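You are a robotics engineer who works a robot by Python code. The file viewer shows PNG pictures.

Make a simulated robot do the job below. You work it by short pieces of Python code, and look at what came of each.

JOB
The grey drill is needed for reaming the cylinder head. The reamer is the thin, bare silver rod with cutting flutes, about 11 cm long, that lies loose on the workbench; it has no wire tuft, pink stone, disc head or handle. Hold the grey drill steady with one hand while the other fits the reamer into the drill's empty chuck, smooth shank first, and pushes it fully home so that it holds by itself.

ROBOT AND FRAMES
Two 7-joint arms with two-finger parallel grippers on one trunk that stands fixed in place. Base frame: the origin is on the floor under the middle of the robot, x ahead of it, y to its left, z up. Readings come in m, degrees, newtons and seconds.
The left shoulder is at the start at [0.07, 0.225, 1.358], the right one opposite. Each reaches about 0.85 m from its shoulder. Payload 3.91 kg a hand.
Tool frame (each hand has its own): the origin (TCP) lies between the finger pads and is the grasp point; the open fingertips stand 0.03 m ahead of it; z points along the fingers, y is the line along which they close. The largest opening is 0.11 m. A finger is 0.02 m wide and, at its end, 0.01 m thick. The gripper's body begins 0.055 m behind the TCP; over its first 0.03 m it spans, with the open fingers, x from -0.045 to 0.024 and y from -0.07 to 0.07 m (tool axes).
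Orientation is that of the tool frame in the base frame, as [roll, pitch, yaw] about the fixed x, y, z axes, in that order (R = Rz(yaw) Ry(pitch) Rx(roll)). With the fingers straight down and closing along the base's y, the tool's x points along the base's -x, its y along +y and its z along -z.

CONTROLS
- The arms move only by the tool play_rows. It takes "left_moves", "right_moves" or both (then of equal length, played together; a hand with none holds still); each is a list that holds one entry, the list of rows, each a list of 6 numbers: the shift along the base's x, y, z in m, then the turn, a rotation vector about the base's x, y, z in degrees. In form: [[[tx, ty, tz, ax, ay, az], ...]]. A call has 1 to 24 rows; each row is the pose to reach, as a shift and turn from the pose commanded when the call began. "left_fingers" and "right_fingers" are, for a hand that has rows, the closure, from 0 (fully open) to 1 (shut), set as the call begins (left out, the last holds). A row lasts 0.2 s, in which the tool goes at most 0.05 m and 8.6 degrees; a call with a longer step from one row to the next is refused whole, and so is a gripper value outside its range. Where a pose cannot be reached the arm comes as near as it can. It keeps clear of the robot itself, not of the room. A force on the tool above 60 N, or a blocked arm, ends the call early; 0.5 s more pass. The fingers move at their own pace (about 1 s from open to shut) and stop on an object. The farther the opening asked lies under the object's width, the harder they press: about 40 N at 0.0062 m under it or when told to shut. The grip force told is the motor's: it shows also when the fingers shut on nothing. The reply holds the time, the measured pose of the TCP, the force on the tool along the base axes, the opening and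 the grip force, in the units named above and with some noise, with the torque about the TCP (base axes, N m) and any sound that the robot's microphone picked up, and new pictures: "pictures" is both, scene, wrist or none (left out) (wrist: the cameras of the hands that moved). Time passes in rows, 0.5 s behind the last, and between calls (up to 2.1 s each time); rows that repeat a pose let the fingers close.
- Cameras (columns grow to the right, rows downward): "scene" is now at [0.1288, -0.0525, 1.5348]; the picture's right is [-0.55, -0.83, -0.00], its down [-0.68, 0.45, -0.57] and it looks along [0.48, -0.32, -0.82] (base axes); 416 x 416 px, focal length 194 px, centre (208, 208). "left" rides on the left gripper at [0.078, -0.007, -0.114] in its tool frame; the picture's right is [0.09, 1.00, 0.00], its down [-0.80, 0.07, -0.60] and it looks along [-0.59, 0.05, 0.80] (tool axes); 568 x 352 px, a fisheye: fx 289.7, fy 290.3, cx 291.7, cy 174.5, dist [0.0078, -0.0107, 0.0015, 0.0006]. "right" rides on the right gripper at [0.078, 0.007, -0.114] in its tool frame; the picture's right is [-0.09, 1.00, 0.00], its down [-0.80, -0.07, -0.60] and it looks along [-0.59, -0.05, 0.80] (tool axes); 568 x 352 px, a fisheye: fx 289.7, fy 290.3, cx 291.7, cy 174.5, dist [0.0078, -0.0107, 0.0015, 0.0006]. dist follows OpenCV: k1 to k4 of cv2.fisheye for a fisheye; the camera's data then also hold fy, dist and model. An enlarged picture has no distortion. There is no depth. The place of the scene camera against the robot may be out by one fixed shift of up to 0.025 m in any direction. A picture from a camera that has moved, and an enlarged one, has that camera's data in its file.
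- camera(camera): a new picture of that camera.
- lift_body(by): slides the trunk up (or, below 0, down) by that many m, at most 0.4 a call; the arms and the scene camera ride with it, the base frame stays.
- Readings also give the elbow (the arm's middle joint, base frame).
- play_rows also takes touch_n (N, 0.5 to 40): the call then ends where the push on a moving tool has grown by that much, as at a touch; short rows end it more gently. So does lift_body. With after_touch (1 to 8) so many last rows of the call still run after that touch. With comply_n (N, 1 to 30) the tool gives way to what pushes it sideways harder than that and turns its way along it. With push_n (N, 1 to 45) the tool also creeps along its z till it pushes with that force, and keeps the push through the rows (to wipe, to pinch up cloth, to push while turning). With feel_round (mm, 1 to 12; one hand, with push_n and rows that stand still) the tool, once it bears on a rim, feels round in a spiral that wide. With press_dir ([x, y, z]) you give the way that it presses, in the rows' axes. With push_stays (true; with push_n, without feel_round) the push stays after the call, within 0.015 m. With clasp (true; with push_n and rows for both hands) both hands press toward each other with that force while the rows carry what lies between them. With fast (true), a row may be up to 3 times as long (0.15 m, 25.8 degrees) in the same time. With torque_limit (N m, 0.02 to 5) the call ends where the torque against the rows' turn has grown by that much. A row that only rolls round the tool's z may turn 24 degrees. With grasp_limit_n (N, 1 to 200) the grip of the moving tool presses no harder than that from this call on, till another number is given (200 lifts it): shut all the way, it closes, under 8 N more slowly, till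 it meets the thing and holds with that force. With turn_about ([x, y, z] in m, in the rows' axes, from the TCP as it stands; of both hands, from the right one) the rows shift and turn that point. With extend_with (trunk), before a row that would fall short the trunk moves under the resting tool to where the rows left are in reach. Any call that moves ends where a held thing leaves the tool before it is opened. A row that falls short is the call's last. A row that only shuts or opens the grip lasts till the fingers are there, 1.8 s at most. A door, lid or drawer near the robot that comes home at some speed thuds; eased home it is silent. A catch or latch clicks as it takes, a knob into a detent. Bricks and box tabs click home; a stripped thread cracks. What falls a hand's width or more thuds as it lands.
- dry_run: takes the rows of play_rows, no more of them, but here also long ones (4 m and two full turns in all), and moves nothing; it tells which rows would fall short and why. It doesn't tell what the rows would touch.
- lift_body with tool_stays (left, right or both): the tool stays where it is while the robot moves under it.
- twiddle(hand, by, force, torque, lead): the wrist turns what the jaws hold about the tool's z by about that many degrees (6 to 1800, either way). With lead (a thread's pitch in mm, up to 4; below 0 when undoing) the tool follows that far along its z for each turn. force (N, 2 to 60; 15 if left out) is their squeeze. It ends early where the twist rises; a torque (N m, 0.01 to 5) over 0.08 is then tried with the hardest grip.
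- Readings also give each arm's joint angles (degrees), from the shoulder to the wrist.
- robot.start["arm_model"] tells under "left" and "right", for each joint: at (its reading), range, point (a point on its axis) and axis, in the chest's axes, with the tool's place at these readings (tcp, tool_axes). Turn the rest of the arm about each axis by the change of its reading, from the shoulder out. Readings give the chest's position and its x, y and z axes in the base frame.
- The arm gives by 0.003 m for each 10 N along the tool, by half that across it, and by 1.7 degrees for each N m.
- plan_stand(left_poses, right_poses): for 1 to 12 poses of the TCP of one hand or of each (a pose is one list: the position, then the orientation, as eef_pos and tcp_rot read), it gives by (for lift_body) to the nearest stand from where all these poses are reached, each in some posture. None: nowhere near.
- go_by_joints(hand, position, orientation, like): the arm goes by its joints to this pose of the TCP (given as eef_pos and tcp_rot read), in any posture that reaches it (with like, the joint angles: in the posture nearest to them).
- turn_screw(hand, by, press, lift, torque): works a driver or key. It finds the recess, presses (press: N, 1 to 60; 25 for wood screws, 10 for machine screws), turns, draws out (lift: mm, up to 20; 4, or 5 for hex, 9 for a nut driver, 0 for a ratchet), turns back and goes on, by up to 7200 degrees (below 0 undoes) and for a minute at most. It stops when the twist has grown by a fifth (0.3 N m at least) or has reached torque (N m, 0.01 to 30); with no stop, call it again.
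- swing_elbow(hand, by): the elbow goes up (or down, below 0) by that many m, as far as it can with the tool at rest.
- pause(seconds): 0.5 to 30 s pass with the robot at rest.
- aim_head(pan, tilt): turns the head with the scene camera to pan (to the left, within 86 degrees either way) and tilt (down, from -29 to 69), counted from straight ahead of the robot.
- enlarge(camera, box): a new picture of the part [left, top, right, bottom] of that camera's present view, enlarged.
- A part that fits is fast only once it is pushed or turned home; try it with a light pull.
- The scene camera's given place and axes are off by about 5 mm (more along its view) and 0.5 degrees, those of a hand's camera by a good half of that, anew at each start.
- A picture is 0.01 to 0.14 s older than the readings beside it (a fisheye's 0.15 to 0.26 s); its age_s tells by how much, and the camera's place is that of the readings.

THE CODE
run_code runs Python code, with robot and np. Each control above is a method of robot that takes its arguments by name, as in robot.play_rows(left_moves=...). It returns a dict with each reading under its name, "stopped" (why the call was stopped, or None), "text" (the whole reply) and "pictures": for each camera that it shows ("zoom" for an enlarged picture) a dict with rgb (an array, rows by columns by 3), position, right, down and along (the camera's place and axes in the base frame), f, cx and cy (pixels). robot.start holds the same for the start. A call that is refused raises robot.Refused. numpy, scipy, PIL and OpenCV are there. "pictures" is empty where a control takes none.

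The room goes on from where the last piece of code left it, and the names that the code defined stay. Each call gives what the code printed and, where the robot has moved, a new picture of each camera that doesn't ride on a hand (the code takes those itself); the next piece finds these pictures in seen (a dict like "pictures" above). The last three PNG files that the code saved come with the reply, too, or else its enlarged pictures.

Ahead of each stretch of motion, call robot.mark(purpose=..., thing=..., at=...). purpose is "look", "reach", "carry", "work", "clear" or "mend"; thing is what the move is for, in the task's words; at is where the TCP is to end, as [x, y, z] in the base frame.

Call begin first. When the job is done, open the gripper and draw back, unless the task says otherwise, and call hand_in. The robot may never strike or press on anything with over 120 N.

Request:
begin()

```text
The code runs in /workdir/runs/start0.
t: 0.0
left_eef_pos: [0.4448, -0.0036, 0.9898]
left_tcp_rot: [179.9, -0.1, 179.9]
left_ft_force: [0.2, 0.4, -0.2]
left_torque: [0.0, 0.02, -0.03]
left_opening: 0.11
left_grip_force: 0.1
left_joint angles: [11.4, -7.6, -29.8, 97.3, -2.2, -110.8, 32.7]
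left_elbow: [0.1459, 0.1787, 1.0709]
right_eef_pos: [0.378, -0.5089, 1.0033]
right_tcp_rot: [179.9, 0.0, -179.9]
right_ft_force: [0.3, -0.1, 0.1]
right_torque: [-0.01, -0.01, -0.01]
right_opening: 0.1101
right_grip_force: 0.1
right_joint angles: [-29.7, 104.6, 0.5, 98.0, -58.6, 8.5, 104.4]
right_elbow: [0.127, -0.5158, 1.4113]
trunk travel left (down, up): [-0.853, 0.087]
chest position: [0.0048, -0.0038, 1.3574]
chest axes: [[1.0, -0.0002, -0.0031], [0.0002, 1.0, 0.0024], [0.0031, -0.0024, 1.0]]
head pan, tilt: [-33.4, 54.8]
at 0 s; pictures: scene
```

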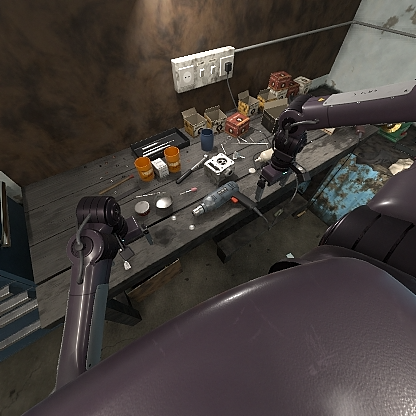

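```python
from PIL import Image
import json
print(robot.start.keys())
print(robot.start["arm_model"])
def save(p,name,scale=1):
    im=Image.fromarray(p['rgb'])
    if scale!=1: im=im.resize((int(im.width*scale),int(im.height*scale)),Image.LANCZOS)
    im.save(name)
def info(p): return {k:(np.round(v,4).tolist() if not isinstance(v,str) else v) for k,v in p.items() if k!='rgb'}
r=robot.enlarge(camera='scene',box=[100,110,310,270]); z0=r['pictures']['zoom']; print(info(z0), z0['rgb'].shape); save(z0,'z0.png')
print(r['text'])
r=robot.camera(camera='left'); l0=r['pictures']['left']; save(l0,'l0.png',2); print(info(l0))
r=robot.camera(camera='right'); r0=r['pictures']['right']; save(r0,'r0.png',2); print(info(r0))
```

```text
dict_keys(['stopped', 'text', 't', 'left_eef_pos', 'left_tcp_rot', 'left_ft_force', 'left_torque', 'left_opening', 'left_grip_force', 'left_joint angles', 'left_elbow', 'right_eef_pos', 'right_tcp_rot', 'right_ft_force', 'right_torque', 'right_opening', 'right_grip_force', 'right_joint angles', 'right_elbow', 'trunk travel left (down, up)', 'chest position', 'chest axes', 'head pan, tilt', 'pictures', 'arm_model'])
{'left': {'at': [11.39, -7.56, -29.8, 97.31, -2.21, -110.8, 32.71], 'range': [[-66.0, 170.0], [-23.0, 147.0], [-147.0, 147.0], [2.0, 144.0], [-84.0, 84.0], [-115.0, 115.0], [-172.0, 172.0]], 'point': [[0.0658, 0.1583, 0.0], [0.0658, 0.2283, -0.0002], [0.0837, 0.2162, -0.0875], [0.1422, 0.1782, -0.2866], [0.3777, 0.0401, -0.2024], [0.4365, 0.0023, -0.1754], [0.4368, 0.0021, -0.2304]], 'axis': [[0.0, -1.0, 0.0024], [0.9797, 0.0005, 0.2005], [-0.1987, 0.134, 0.9709], [-0.5098, -0.8602, 0.0144], [-0.3036, 0.1955, 0.9325], [-0.5405, -0.8414, 0.0004], [-0.0053, 0.0039, 1.0]], 'slides': [False, False, False, False, False, False, False], 'tcp': [0.4375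, 0.0016, -0.3653], 'tool_axes': [[-1.0, 0.0002, -0.0053], [0.0002, 1.0, -0.0039], [0.0053, -0.0039, -1.0]]}, 'right': {'at': [-29.7, 104.62, 0.51, 98.04, -58.6, 8.47, 104.42], 'range': [[-66.0, 170.0], [-23.0, 147.0], [-147.0, 147.0], [2.0, 144.0], [-84.0, 84.0], [-115.0, 115.0], [-172.0, 172.0]], 'point': [[0.0658, -0.1517, 0.0008], [0.0658, -0.2217, 0.0009], [0.077, -0.3088, 0.0209], [0.1206, -0.5118, 0.0578], [0.3673, -0.4921, -0.0849], [0.3705, -0.5031, -0.159], [0.3707, -0.5033, -0.214]], 'axis': [[0.0, -1.0, 0.0024], [-0.8702, 0.0012, 0.4928], [0.1244, -0.9671, 0.222], [0.469, 0.2545, 0.8457], [0.2454, -0.9574, 0.152], [0.9685, 0.2489, 0.004], [0.0051, -0.0037, -1.0]], 'slides': [False, False, False, False, False, False, False], 'tcp': [0.3714, -0.5038, -0.349], 'tool_axes': [[-1.0, 0.0, -0.0051], [0.0001, 1.0, -0.0037], [0.0051, -0.0037, -1.0]]}}
{'position': [0.1288, -0.0525, 1.5348], 'right': [-0.5506, -0.8348, -0.0003], 'down': [-0.6843, 0.4515, -0.5726], 'along': [0.4782, -0.3151, -0.8198], 'f': 384.6, 'cx': 213.9, 'cy': 243.7, 'age_s': 0.091} (416, 416, 3)
1.98 times; it has an f, cx and cy of its own
{'position': [0.3658, -0.0115, 1.1041], 'right': [-0.0887, 0.9961, 0.0018], 'down': [0.8016, 0.0703, 0.5936], 'along': [0.5912, 0.0541, -0.8047], 'f': 289.7, 'cx': 291.7, 'cy': 174.5, 'fy': 290.3, 'dist': [0.0078, -0.0107, 0.0015, 0.0006], 'model': 'fisheye', 'age_s': 0.209}
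{'position': [0.299, -0.5006, 1.119], 'right': [0.0884, 0.9961, -0.0], 'down': [0.8016, -0.0711, 0.5935], 'along': [0.5912, -0.0525, -0.8048], 'f': 289.7, 'cx': 291.7, 'cy': 174.5, 'fy': 290.3, 'dist': [0.0078, -0.0107, 0.0015, 0.0006], 'model': 'fisheye', 'age_s': 0.223}
at 0 s; pictures: z0.png, l0.png, r0.png
```

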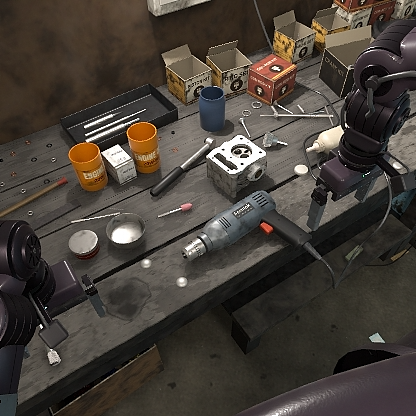

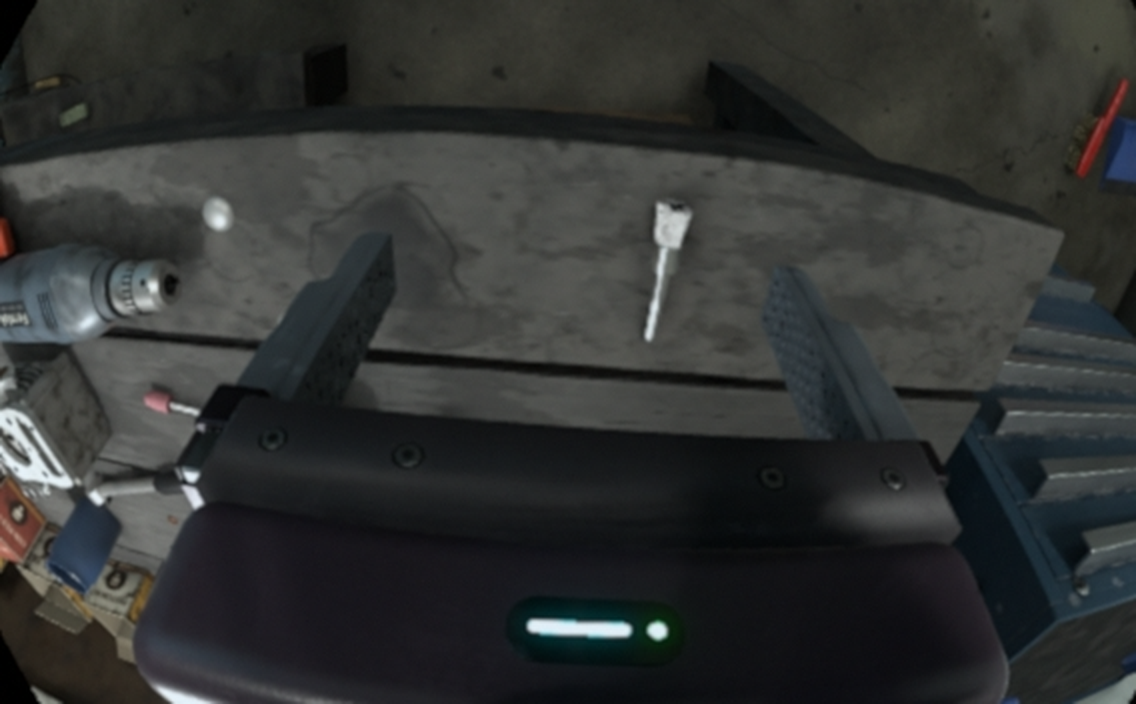

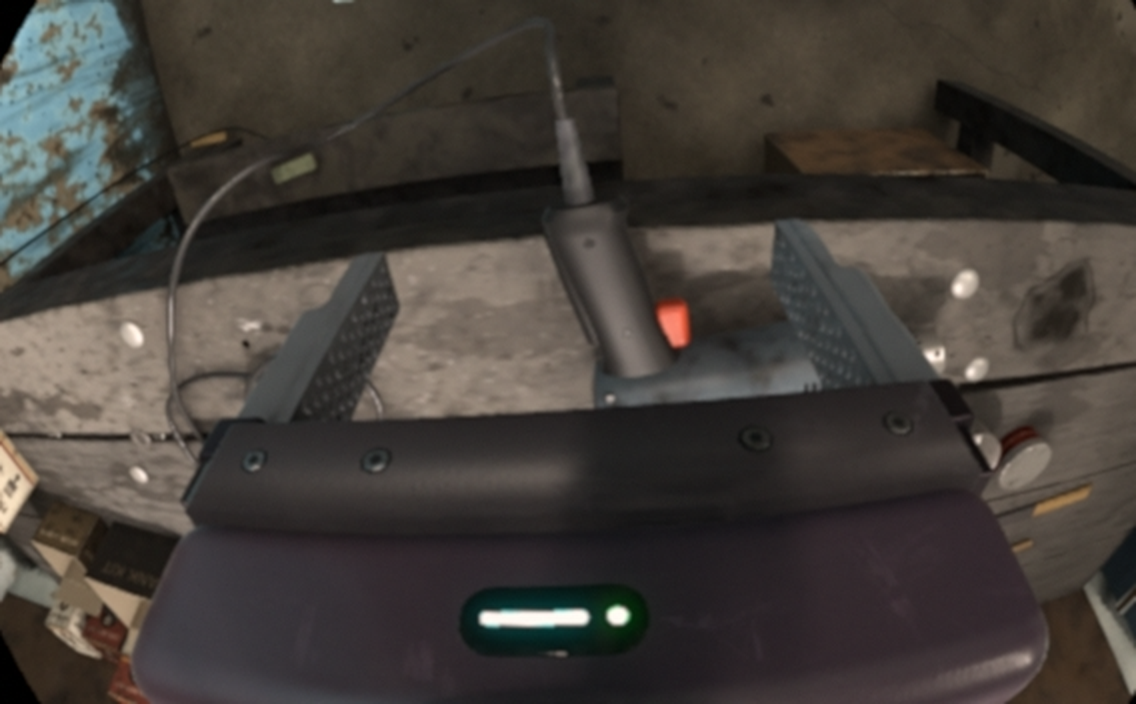

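```python
def zoom(cam,box,name,scale=2):
    r=robot.enlarge(camera=cam,box=box); z=r['pictures']['zoom']; save(z,name,scale); return z
za=zoom('scene',[125,180,185,240],'za.png'); print(info(za))
zb=zoom('scene',[185,165,275,245],'zb.png'); print(info(zb))
zc=zoom('scene',[120,115,200,195],'zc.png'); print(info(zc))
```

```text
{'position': [0.1288, -0.0525, 1.5348], 'right': [-0.5506, -0.8348, -0.0003], 'down': [-0.6843, 0.4515, -0.5726], 'along': [0.4782, -0.3151, -0.8198], 'f': 1346.0, 'cx': 575.5, 'cy': 194.1, 'age_s': 0.091}
{'position': [0.1288, -0.0525, 1.5348], 'right': [-0.5506, -0.8348, -0.0003], 'down': [-0.6843, 0.4515, -0.5726], 'along': [0.4782, -0.3151, -0.8198], 'f': 897.3, 'cx': 106.3, 'cy': 221.9, 'age_s': 0.091}
{'position': [0.1288, -0.0525, 1.5348], 'right': [-0.5506, -0.8348, -0.0003], 'down': [-0.6843, 0.4515, -0.5726], 'along': [0.4782, -0.3151, -0.8198], 'f': 1009.5, 'cx': 457.6, 'cy': 483.6, 'age_s': 0.091}
at 0 s; pictures: za.png, zb.png, zc.png
```

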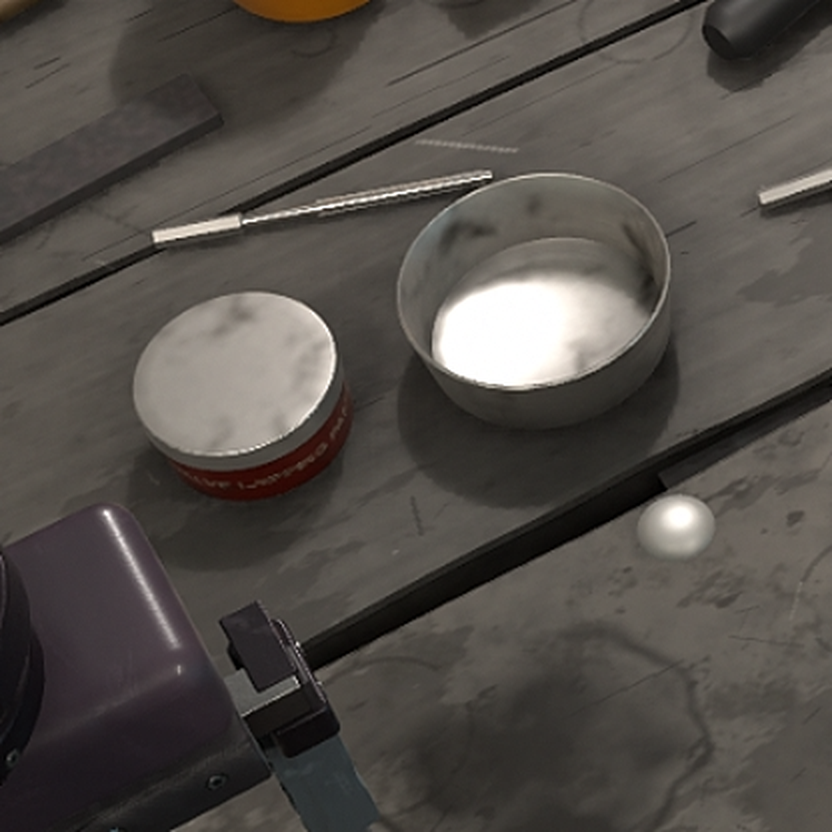

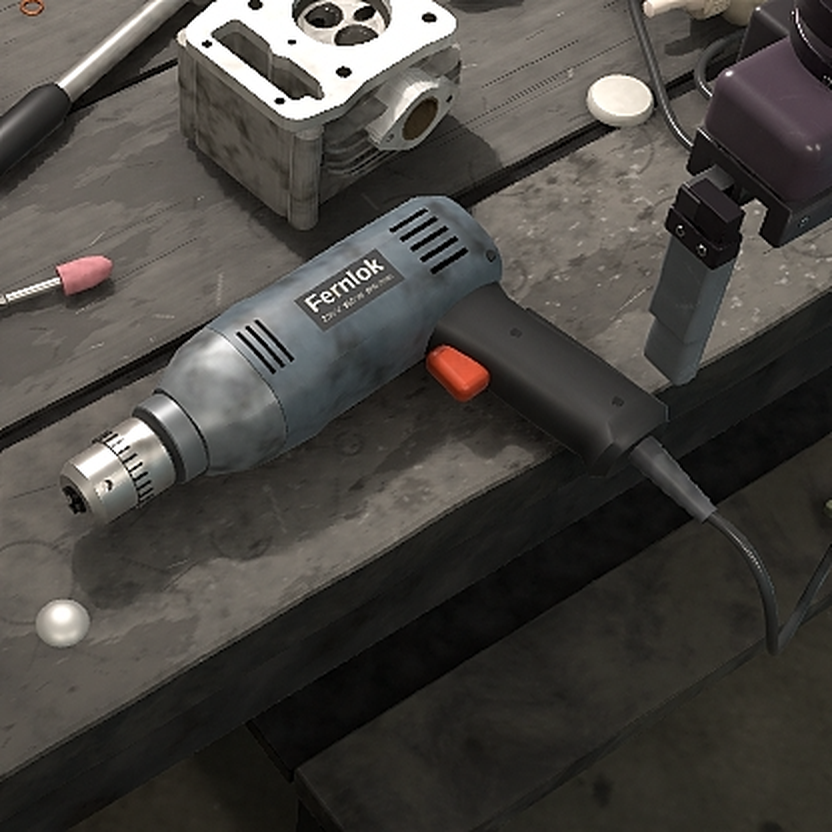

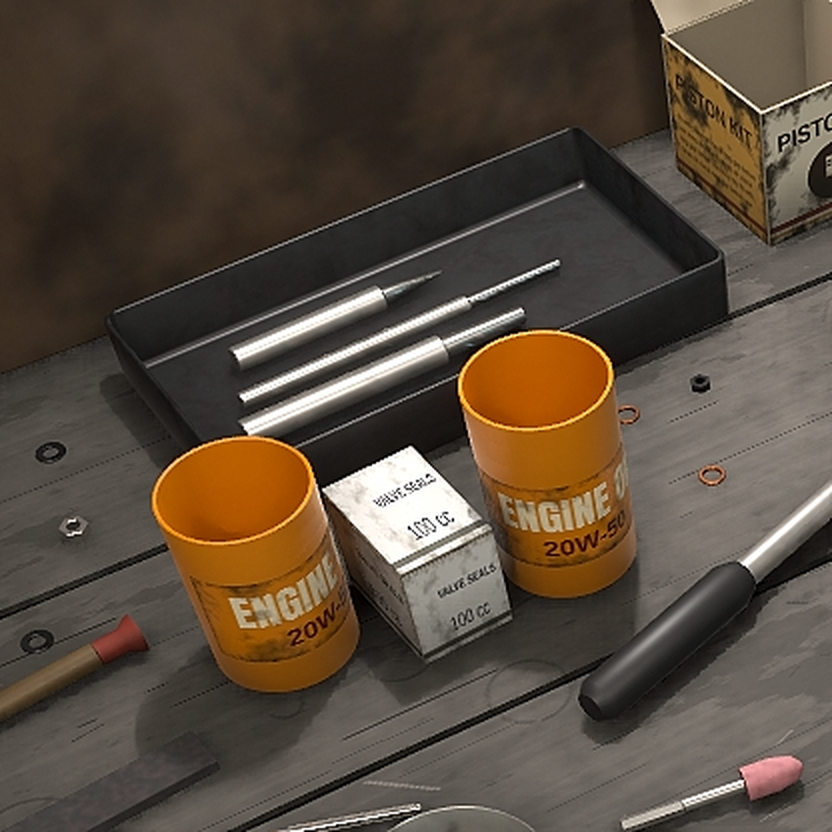

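```python
zd=zoom('scene',[132,178,166,212],'zd.png'); print(info(zd))
ze=zoom('scene',[184,194,218,228],'ze.png'); print(info(ze))
zf=zoom('left',[30,100,130,190],'zf.png'); print(info(zf))
```

```text
{'position': [0.1288, -0.0525, 1.5348], 'right': [-0.5506, -0.8348, -0.0003], 'down': [-0.6843, 0.4515, -0.5726], 'along': [0.4782, -0.3151, -0.8198], 'f': 2375.3, 'cx': 929.9, 'cy': 367.1, 'age_s': 0.091}
{'position': [0.1288, -0.0525, 1.5348], 'right': [-0.5506, -0.8348, -0.0003], 'down': [-0.6843, 0.4515, -0.5726], 'along': [0.4782, -0.3151, -0.8198], 'f': 2375.3, 'cx': 293.6, 'cy': 171.3, 'age_s': 0.091}
{'position': [0.3658, -0.0115, 1.1041], 'right': [-0.0887, 0.9961, 0.0018], 'down': [0.8016, 0.0703, 0.5936], 'along': [0.5912, 0.0541, -0.8047], 'f': 821.9, 'cx': 1080.6, 'cy': 406.3, 'age_s': 0.209}
at 0 s; pictures: zd.png, ze.png, zf.png
```

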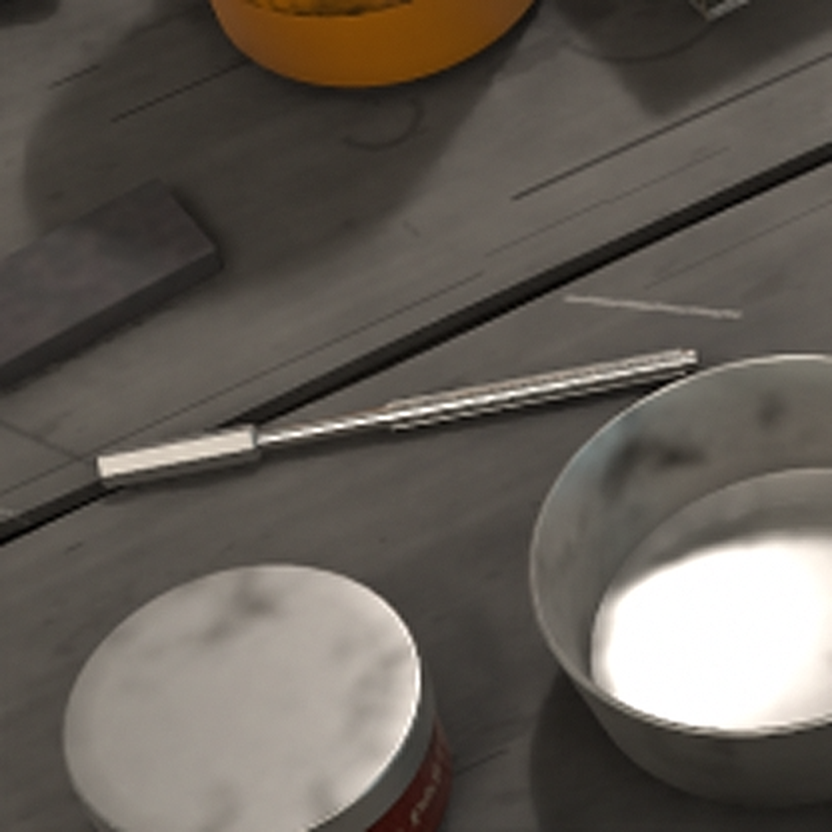

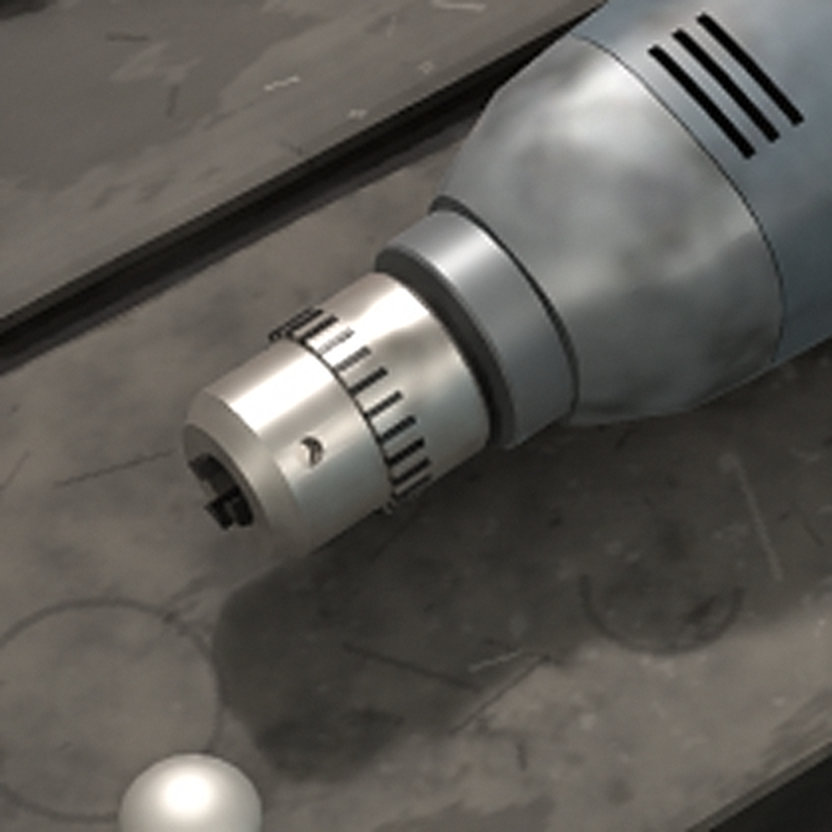

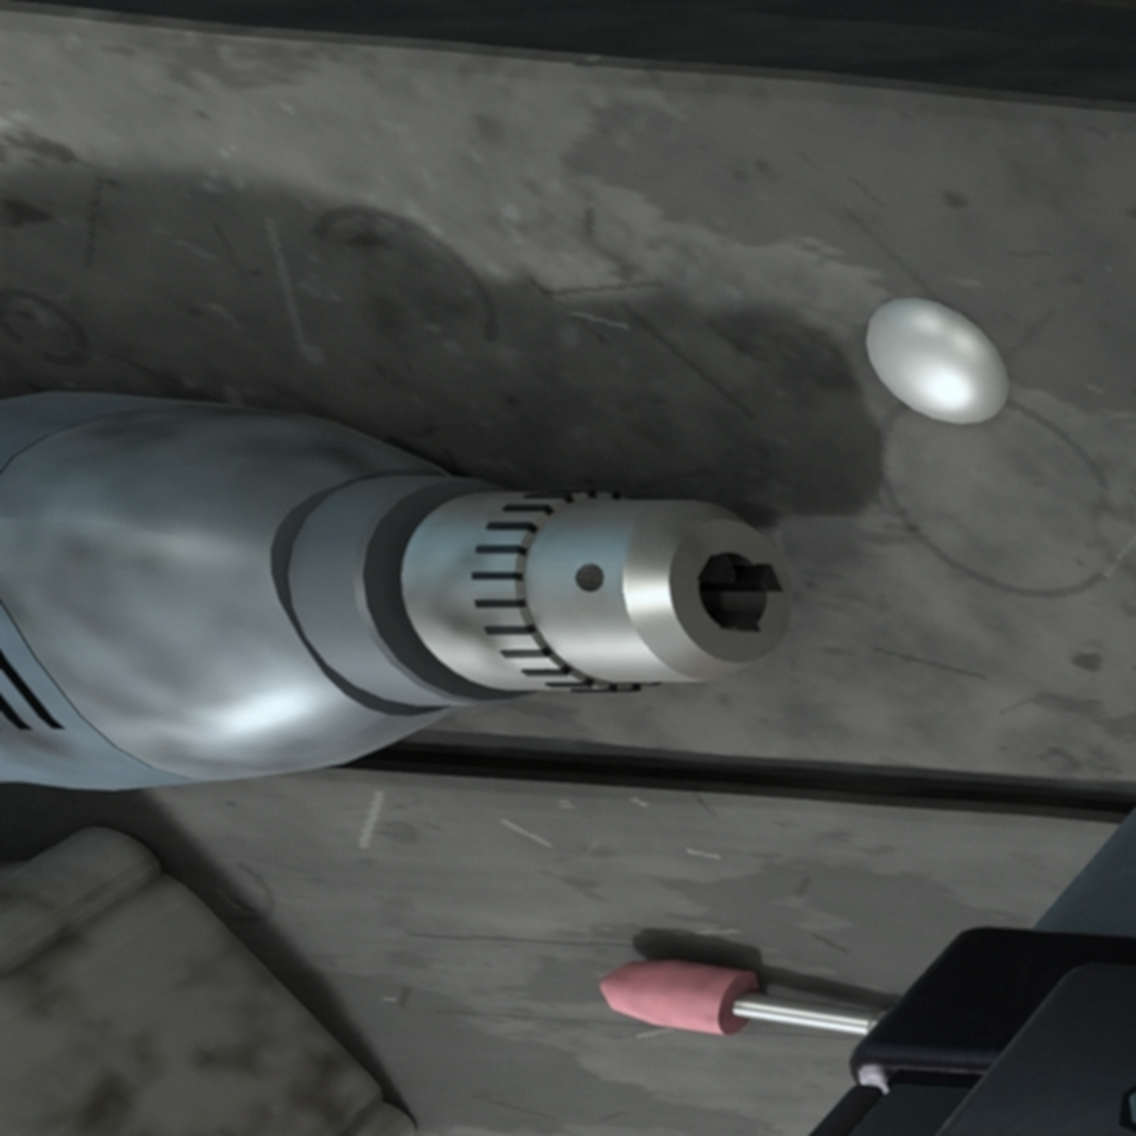

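```python
import cv2
from scipy.spatial.transform import Rotation as Rot
def ray(p,u,v,s=1):
    # u,v in an image scaled by s
    u=(u+0.5)/s-0.5 if s!=1 else u; v=(v+0.5)/s-0.5 if s!=1 else v
    if p.get('model')=='fisheye':
        K=np.array([[p['f'],0,p['cx']],[0,p['fy'],p['cy']],[0,0,1]])
        x,y=cv2.fisheye.undistortPoints(np.array([[[u,v]]],float),K,np.array(p['dist'],float))[0,0]
    else:
        x=(u-p['cx'])/p['f']; y=(v-p['cy'])/p['f']
    d=x*np.array(p['right'])+y*np.array(p['down'])+np.array(p['along'])
    return np.array(p['position'],float), d/np.linalg.norm(d)
def proj(p,X,s=1):
    d=np.array(X)-np.array(p['position']); x=d@np.array(p['right']); y=d@np.array(p['down']); z=d@np.array(p['along'])
    if p.get('model')=='fisheye':
        K=np.array([[p['f'],0,p['cx']],[0,p['fy'],p['cy']],[0,0,1]])
        uv=cv2.fisheye.distortPoints(np.array([[[x/z,y/z]]]),K,np.array(p['dist'],float))[0,0]
    else: uv=np.array([p['cx']+p['f']*x/z,p['cy']+p['f']*y/z])
    return (uv+0.5)*s-0.5
def onz(r,z):
    o,d=r; return o+d*(z-o[2])/d[2]
def tri(*rs):
    A=np.zeros((3,3));b=np.zeros(3)
    for o,d in rs:
        M=np.eye(3)-np.outer(d,d);A+=M;b+=M@o
    X=np.linalg.solve(A,b)
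    return X,[float(np.round(np.linalg.norm(np.cross(X-o,d))*1000,1)) for o,d in rs]
np.set_printoptions(precision=4,suppress=True)
zg=zoom('right',[440,110,540,210],'zg.png'); print(info(zg))
zh=zoom('right',[260,80,420,210],'zh.png'); print(info(zh))
zi=zoom('scene',[165,195,215,245],'zi.png'); print(info(zi))
print('dome',tri(ray(zf,937,360,2),ray(zb,63,623,2)))
print('keyhole',tri(ray(zf,590,577,2),ray(ze,311,451,2)))
print('scratch a',tri(ray(zf,270,222,2),ray(ze,779,577,2)))
print('scratch b',tri(ray(zf,750,414,2),ray(ze,345,647,2)))
print('scratch c',tri(ray(zf,628,327,2),ray(ze,470,668,2)))
print('pink tip',tri(ray(zf,601,988,2),ray(zb,111,265,2)))
print('scr',tri(ray(zf,703,853,2),ray(ze,282,82,2)))
```

```text
{'position': [0.299, -0.5006, 1.119], 'right': [0.0884, 0.9961, -0.0], 'down': [0.8016, -0.0711, 0.5935], 'along': [0.5912, -0.0525, -0.8048], 'f': 914.2, 'cx': -513.8, 'cy': 348.2, 'age_s': 0.223}
{'position': [0.299, -0.5006, 1.119], 'right': [0.0884, 0.9961, -0.0], 'down': [0.8016, -0.0711, 0.5935], 'along': [0.5912, -0.0525, -0.8048], 'f': 935.9, 'cx': 106.5, 'cy': 391.7, 'age_s': 0.223}
{'position': [0.1288, -0.0525, 1.5348], 'right': [-0.5506, -0.8348, -0.0003], 'down': [-0.6843, 0.4515, -0.5726], 'along': [0.4782, -0.3151, -0.8198], 'f': 1615.2, 'cx': 357.8, 'cy': 108.2, 'age_s': 0.091}
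dome (array([ 0.4923, -0.2129,  0.8299]), [2.9, 2.9])
keyhole (array([ 0.5223, -0.2585,  0.8637]), [4.5, 4.5])
scratch a (array([ 0.483 , -0.3279,  0.817 ]), [3.0, 3.0])
scratch b (array([ 0.5086, -0.2538,  0.8246]), [3.4, 3.4])
scratch c (array([ 0.4945, -0.2703,  0.8223]), [3.1, 3.1])
pink tip (array([ 0.6578, -0.3432,  0.8269]), [6.2, 6.2])
scr (array([ 0.623 , -0.313 ,  0.8177]), [6.1, 6.1])
at 0 s; pictures: zg.png, zh.png, zi.png
```

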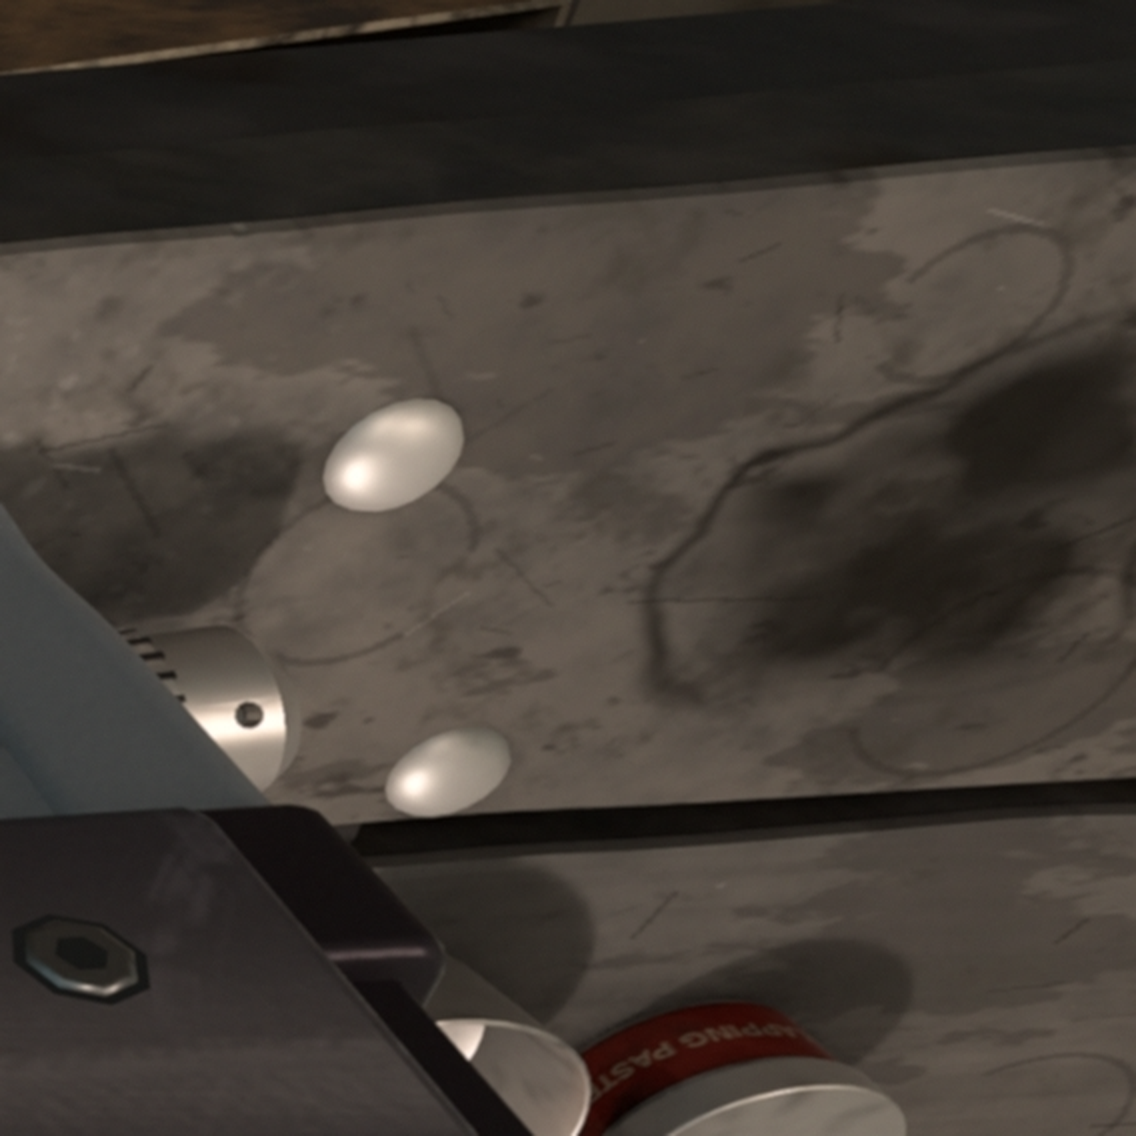

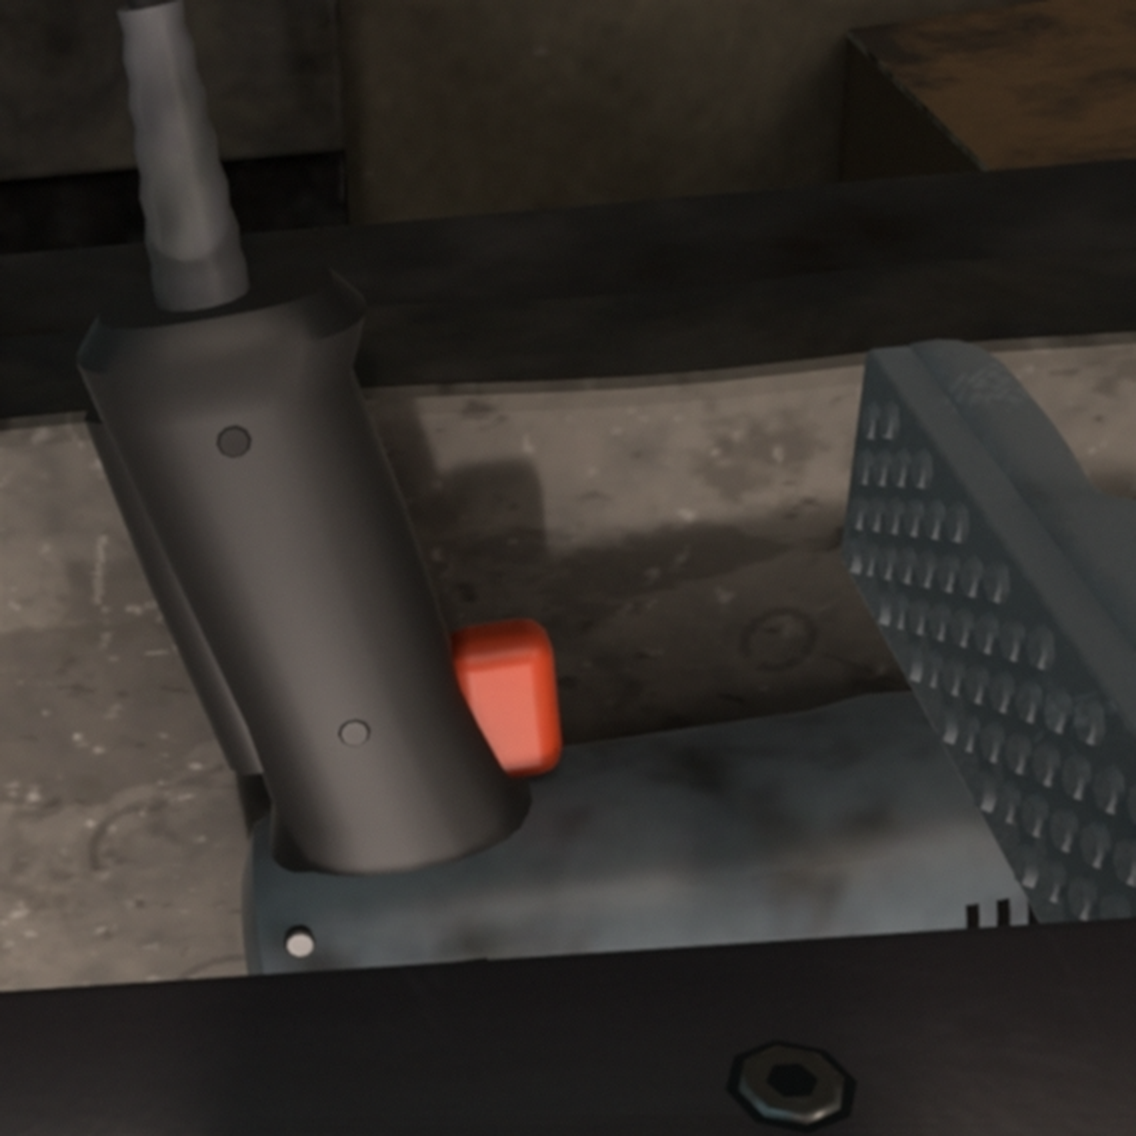

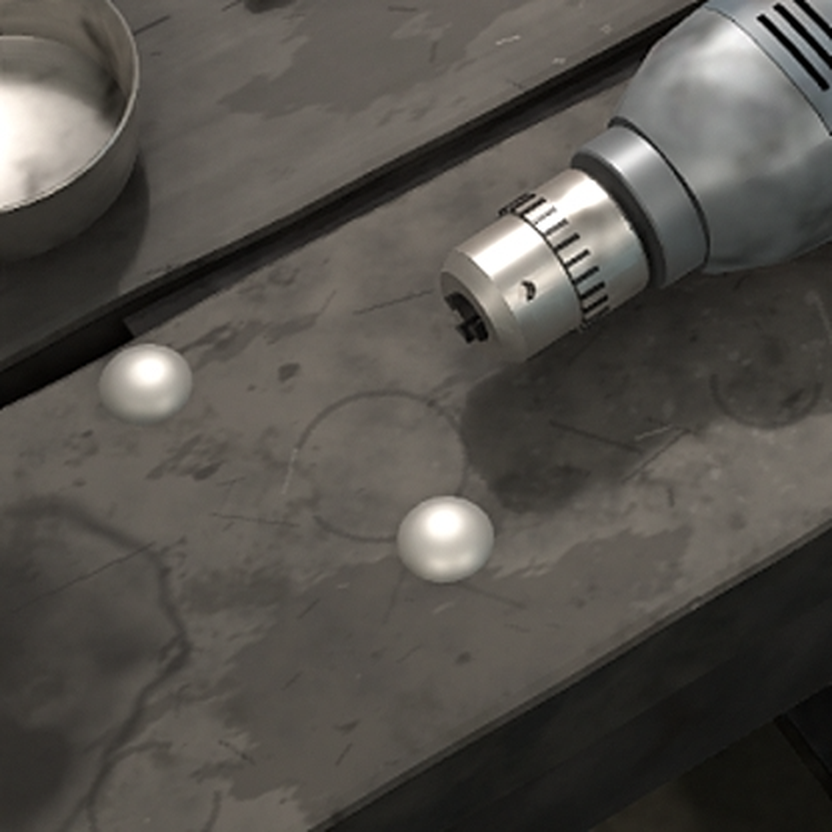

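```python
obs={
'dome':[(zf,937,360),(zg,394,454),(zi,446,539)],
'keyhole':[(zf,590,577),(zg,249,714),(zi,528,291)],
'spot1':[(zf,954,200),(zg,531,300),(zi,463,657)],
'spot2':[(zf,1086,661),(zg,320,720),(zi,289,371)],
'scrc':[(zf,628,327),(zg,100,469),(zi,636,439)],
'edge':[(zf,592,61),(zg,238,229),(zi,695,606)],
'scrb':[(zf,750,414),(zg,158,535),(zi,551,423)],
'dome2':[(zg,448,771),(zi,146,383)],
'screw1':[(zh,233,441),(zb,617,401)],
'screw2':[(zh,354,732),(zb,515,332)],
'screw3':[(zh,299,942),(zb,491,255)],
'ring':[(zh,778,640),(zb,348,443)],
'pink':[(zf,601,988),(zb,111,265)],
'scr':[(zf,703,853),(ze,282,82)],
'scra':[(zf,270,222),(ze,779,577)],
'scrd':[(zg,654,914),(za,417,515)],
}
for k,o in obs.items():
    if len(o)==3: print(k,tri(*[ray(p,u,v,2) for p,u,v in o[:2]]))
from scipy.optimize import least_squares
def which(p):
    pos=np.array(p['position'])
    return 0 if pos[2]>1.4 else (1 if pos[1]>-0.2 else 2)
def cray(p,u,v,x):
    o,d=ray(p,u,v,2); i=which(p); c=x[6*i:6*i+6]
    return o+c[:3],Rot.from_rotvec(c[3:]).apply(d)
def res(x):
    out=[]
    for k,o in obs.items():
        rs=[cray(p,u,v,x) for p,u,v in o]; X,_=tri(*rs)
        for oo,d in rs: out+=list(np.cross(X-oo,d)/(0.0006 if 'dome' in k else 0.0003))
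    out+=list(x[:3]/0.013)+list(x[3:6]/np.radians(0.4))
    for i in (1,2): out+=list(x[6*i:6*i+3]/0.002)+list(x[6*i+3:6*i+6]/np.radians(0.25))
    return np.array(out)
s=least_squares(res,np.zeros(18),x_scale=0.01); xc=s.x
for i in range(3): print(xc[6*i:6*i+3],np.degrees(xc[6*i+3:6*i+6]))
for k,o in obs.items(): print(k,tri(*[cray(p,u,v,xc) for p,u,v in o]))
```

```text
dome (array([ 0.502 , -0.2343,  0.7977]), [1.5, 1.5])
keyhole (array([ 0.5293, -0.2777,  0.8421]), [1.1, 1.1])
spot1 (array([ 0.4705, -0.2208,  0.7977]), [1.8, 1.8])
spot2 (array([ 0.569 , -0.2259,  0.7978]), [1.2, 1.2])
scrc (array([ 0.5009, -0.2911,  0.7968]), [1.5, 1.5])
edge (array([ 0.4528, -0.278 ,  0.7941]), [1.8, 1.8])
scrb (array([ 0.5172, -0.2752,  0.7971]), [1.2, 1.2])
[-0.0038 -0.0135 -0.0109] [-0.1354  0.014  -0.3464]
[-0.0017  0.0006  0.0011] [-0.0624  0.0586 -0.1813]
[ 0.0018 -0.0003 -0.0008] [-0.0362 -0.0289  0.053 ]
dome (array([ 0.5014, -0.2359,  0.7979]), [0.0, 0.1, 0.1])
keyhole (array([ 0.5283, -0.2796,  0.8425]), [0.1, 0.1, 0.1])
spot1 (array([ 0.47  , -0.2222,  0.7977]), [0.1, 0.3, 0.2])
spot2 (array([ 0.5683, -0.2275,  0.7979]), [0.1, 0.0, 0.1])
scrc (array([ 0.4999, -0.2928,  0.7974]), [0.1, 0.1, 0.1])
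edge (array([ 0.4519, -0.2794,  0.7944]), [0.2, 0.2, 0.4])
scrb (array([ 0.5163, -0.2768,  0.7976]), [0.2, 0.3, 0.1])
dome2 (array([ 0.5857, -0.1941,  0.7981]), [0.1, 0.1])
screw1 (array([ 0.4398, -0.51  ,  0.8338]), [0.2, 0.2])
screw2 (array([ 0.4965, -0.4927,  0.8394]), [0.2, 0.2])
screw3 (array([ 0.5337, -0.5054,  0.853 ]), [0.2, 0.2])
ring (array([ 0.5105, -0.4054,  0.7978]), [0.1, 0.1])
pink (array([ 0.6653, -0.3642,  0.8093]), [0.3, 0.3])
scr (array([ 0.6319, -0.335 ,  0.7965]), [0.2, 0.2])
scra (array([ 0.4855, -0.3501,  0.7964]), [0.1, 0.1])
scrd (array([ 0.6359, -0.1275,  0.7975]), [0.1, 0.1])
at 0 s; pictures: none, as the robot has not moved
```

```python
ZT=0.7975
def S(p,u,v,z): return onz(cray(p,u,v,xc),z)
a=S(zd,100,470,ZT+.0035); b=S(zd,697,361,ZT+.003); c=S(zd,256,441,ZT+.0035); d=S(zd,390,415,ZT+.003)
print('shank end',a,'tip',b,'len',np.linalg.norm(a-b),'shank len',np.linalg.norm(a-c),'flute start',np.linalg.norm(a-d),'dir',np.degrees(np.arctan2(*(a-b)[[1,0]])))
def circ(pts):
    pts=np.array(pts)[:,:2];A=np.c_[2*pts,np.ones(len(pts))];s=np.linalg.lstsq(A,(pts**2).sum(1),rcond=None)[0];return s[:2],np.sqrt(s[2]+s[0]**2+s[1]**2)
for h in (0.02,0.025,0.03,0.035):
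    print('bowl rim',h,circ([S(za,u,v,ZT+h) for u,v in [(398,295),(550,174),(671,265),(520,389),(450,205),(620,355)]]))
print('bowl bottom',circ([S(za,u,v,ZT) for u,v in [(445,392),(520,427),(600,408),(655,360),(668,320)]]))
print('bowl floor',circ([S(za,u,v,ZT+.002) for u,v in [(432,335),(480,268),(560,238),(640,265),(660,300)]]))
for h in (0.02,0.025,0.03,0.035):
    print('tin',h,circ([S(za,u,v,ZT+h) for u,v in [(135,385),(250,292),(335,355),(230,456),(170,322),(305,425)]]))
print('tin bottom',circ([S(za,u,v,ZT) for u,v in [(175,472),(240,499),(300,484),(340,450),(352,415)]]))
print('file corner',S(za,222,122,ZT),S(za,0,245,ZT))
print('can1',circ([S(zc,u,v,ZT) for u,v in [(220,665),(280,691),(330,680),(358,640)]]),'can2',circ([S(zc,u,v,ZT) for u,v in [(510,578),(560,597),(610,586),(636,555)]]))
for h in (.08,.09,.1): print(h,circ([S(zc,u,v,ZT+h) for u,v in [(153,500),(240,436),(316,480),(230,546)]]))
print('pink shank',S(zc,622,824,ZT+.003))
# chuck
print('chuck face',tri(cray(zf,732,591,xc),cray(ze,222,490,xc)))
print('label',[S(zb,u,v,0.862) for u,v in [(298,300),(376,247),(401,280),(325,333)]])
```

```text
shank end [ 0.7855 -0.1001  0.801 ] tip [ 0.7468 -0.208   0.8005] len 0.1146765870606588 shank len 0.029608293417735722 flute start 0.05518896793125875 dir 70.26265811702727
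bowl rim 0.02 (array([ 0.6853, -0.1974]), np.float64(0.044570483131465236))
bowl rim 0.025 (array([ 0.6813, -0.1964]), np.float64(0.04425499356166613))
bowl rim 0.03 (array([ 0.6773, -0.1955]), np.float64(0.043939503991878764))
bowl rim 0.035 (array([ 0.6734, -0.1946]), np.float64(0.04362401442208057))
bowl bottom (array([ 0.6808, -0.1953]), np.float64(0.040421313997342466))
bowl floor (array([ 0.6773, -0.1951]), np.float64(0.03822938819562086))
tin 0.02 (array([ 0.7038, -0.1004]), np.float64(0.03224226678729934))
tin 0.025 (array([ 0.6997, -0.1002]), np.float64(0.03201404177910143))
tin 0.03 (array([ 0.6956, -0.0999]), np.float64(0.03178581677090577))
tin 0.035 (array([ 0.6915, -0.0997]), np.float64(0.03155759176271499))
tin bottom (array([ 0.6981, -0.1   ]), np.float64(0.03040692069999487))
file corner [ 0.8251 -0.1401  0.7975] [ 0.8153 -0.0554  0.7975]
can1 (array([ 0.883 , -0.2012]), np.float64(0.03446333059751593)) can2 (array([ 0.864 , -0.3475]), np.float64(0.03498596867236988))
0.08 (array([ 0.9044, -0.205 ]), np.float64(0.037696839756876196))
0.09 (array([ 0.8923, -0.2028]), np.float64(0.03711363151950935))
0.1 (array([ 0.8803, -0.2007]), np.float64(0.036530423282132116))
pink shank [ 0.6874 -0.2809  0.8005]
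chuck face (array([ 0.5367, -0.2662,  0.8309]), [0.3, 0.3])
label [array([ 0.557 , -0.4049,  0.862 ]), array([ 0.5632, -0.4559,  0.862 ]), array([ 0.5397, -0.4533,  0.862 ]), array([ 0.5336, -0.4038,  0.862 ])]
at 0 s; pictures: none, as the robot has not moved
```

```python
u,v=proj(l0,[0.5377,-0.2645,0.8309]); print(u,v)
zj=zoom('left',[u-24,v-24,u+24,v+24],'zj.png')
im=(255*(zj['rgb']/255.)**0.5).astype(np.uint8); Image.fromarray(im).resize((1136,1136),Image.LANCZOS).save('zj.png')
zk=zoom('scene',[246,176,280,210],'zk.png')
zl=zoom('left',[290,85,385,180],'zl.png')
def rpy(R): return Rot.from_matrix(R).as_euler('xyz',degrees=True)
def Rm(e): return Rot.from_euler('xyz',e,degrees=True).as_matrix()
rod=(a-b)/np.linalg.norm(a-b)
for hand in ('right','left'):
  for s_ in (0.02,0.05,0.1):
    for tilt in (0,5,8,12,16):
        x=rod.copy(); x[2]=0; x/=np.linalg.norm(x)
        z=np.array([0,0,-1.]); R=np.c_[x,np.cross(z,x),z]
        R=Rot.from_rotvec(-x*np.radians(tilt)).as_matrix()@R
        P=b+rod*s_-R[:,2]*0.028
        try:
            r=robot.plan_stand(**{hand+'_poses':[list(map(float,P))+list(map(float,rpy(R)))]})
            print(hand,s_,tilt,R[:,2],r['text'])
        except Exception as e: print(e)
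```

```text
84.78315490643755 141.84980147647653
right 0.02 0 [ 0.  0. -1.] by: None
right 0.02 5 [ 0.082  -0.0294 -0.9962] by: None
right 0.02 8 [ 0.131  -0.047  -0.9903] by: None
right 0.02 12 [ 0.1957 -0.0702 -0.9781] by: None
right 0.02 16 [ 0.2594 -0.0931 -0.9613] by: None
right 0.05 0 [ 0.  0. -1.] by: None
right 0.05 5 [ 0.082  -0.0294 -0.9962] by: None
right 0.05 8 [ 0.131  -0.047  -0.9903] by: None
right 0.05 12 [ 0.1957 -0.0702 -0.9781] by: None
right 0.05 16 [ 0.2594 -0.0931 -0.9613] by: None
right 0.1 0 [ 0.  0. -1.] by: None
right 0.1 5 [ 0.082  -0.0294 -0.9962] by: None
right 0.1 8 [ 0.131  -0.047  -0.9903] by: None
right 0.1 12 [ 0.1957 -0.0702 -0.9781] by: None
right 0.1 16 [ 0.2594 -0.0931 -0.9613] by: None
left 0.02 0 [ 0.  0. -1.] by: None
left 0.02 5 [ 0.082  -0.0294 -0.9962] by: None
left 0.02 8 [ 0.131  -0.047  -0.9903] by: None
left 0.02 12 [ 0.1957 -0.0702 -0.9781] by: None
left 0.02 16 [ 0.2594 -0.0931 -0.9613] by: None
left 0.05 0 [ 0.  0. -1.] by: None
left 0.05 5 [ 0.082  -0.0294 -0.9962] by: None
left 0.05 8 [ 0.131  -0.047  -0.9903] by: None
left 0.05 12 [ 0.1957 -0.0702 -0.9781] by: None
left 0.05 16 [ 0.2594 -0.0931 -0.9613] by: None
left 0.1 0 [ 0.  0. -1.] by: None
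left 0.1 5 [ 0.082  -0.0294 -0.9962] by: None
left 0.1 8 [ 0.131  -0.047  -0.9903] by: None
left 0.1 12 [ 0.1957 -0.0702 -0.9781] by: None
left 0.1 16 [ 0.2594 -0.0931 -0.9613] by: None
at 0 s; pictures: scene, zj.png, zk.png, zl.png
```

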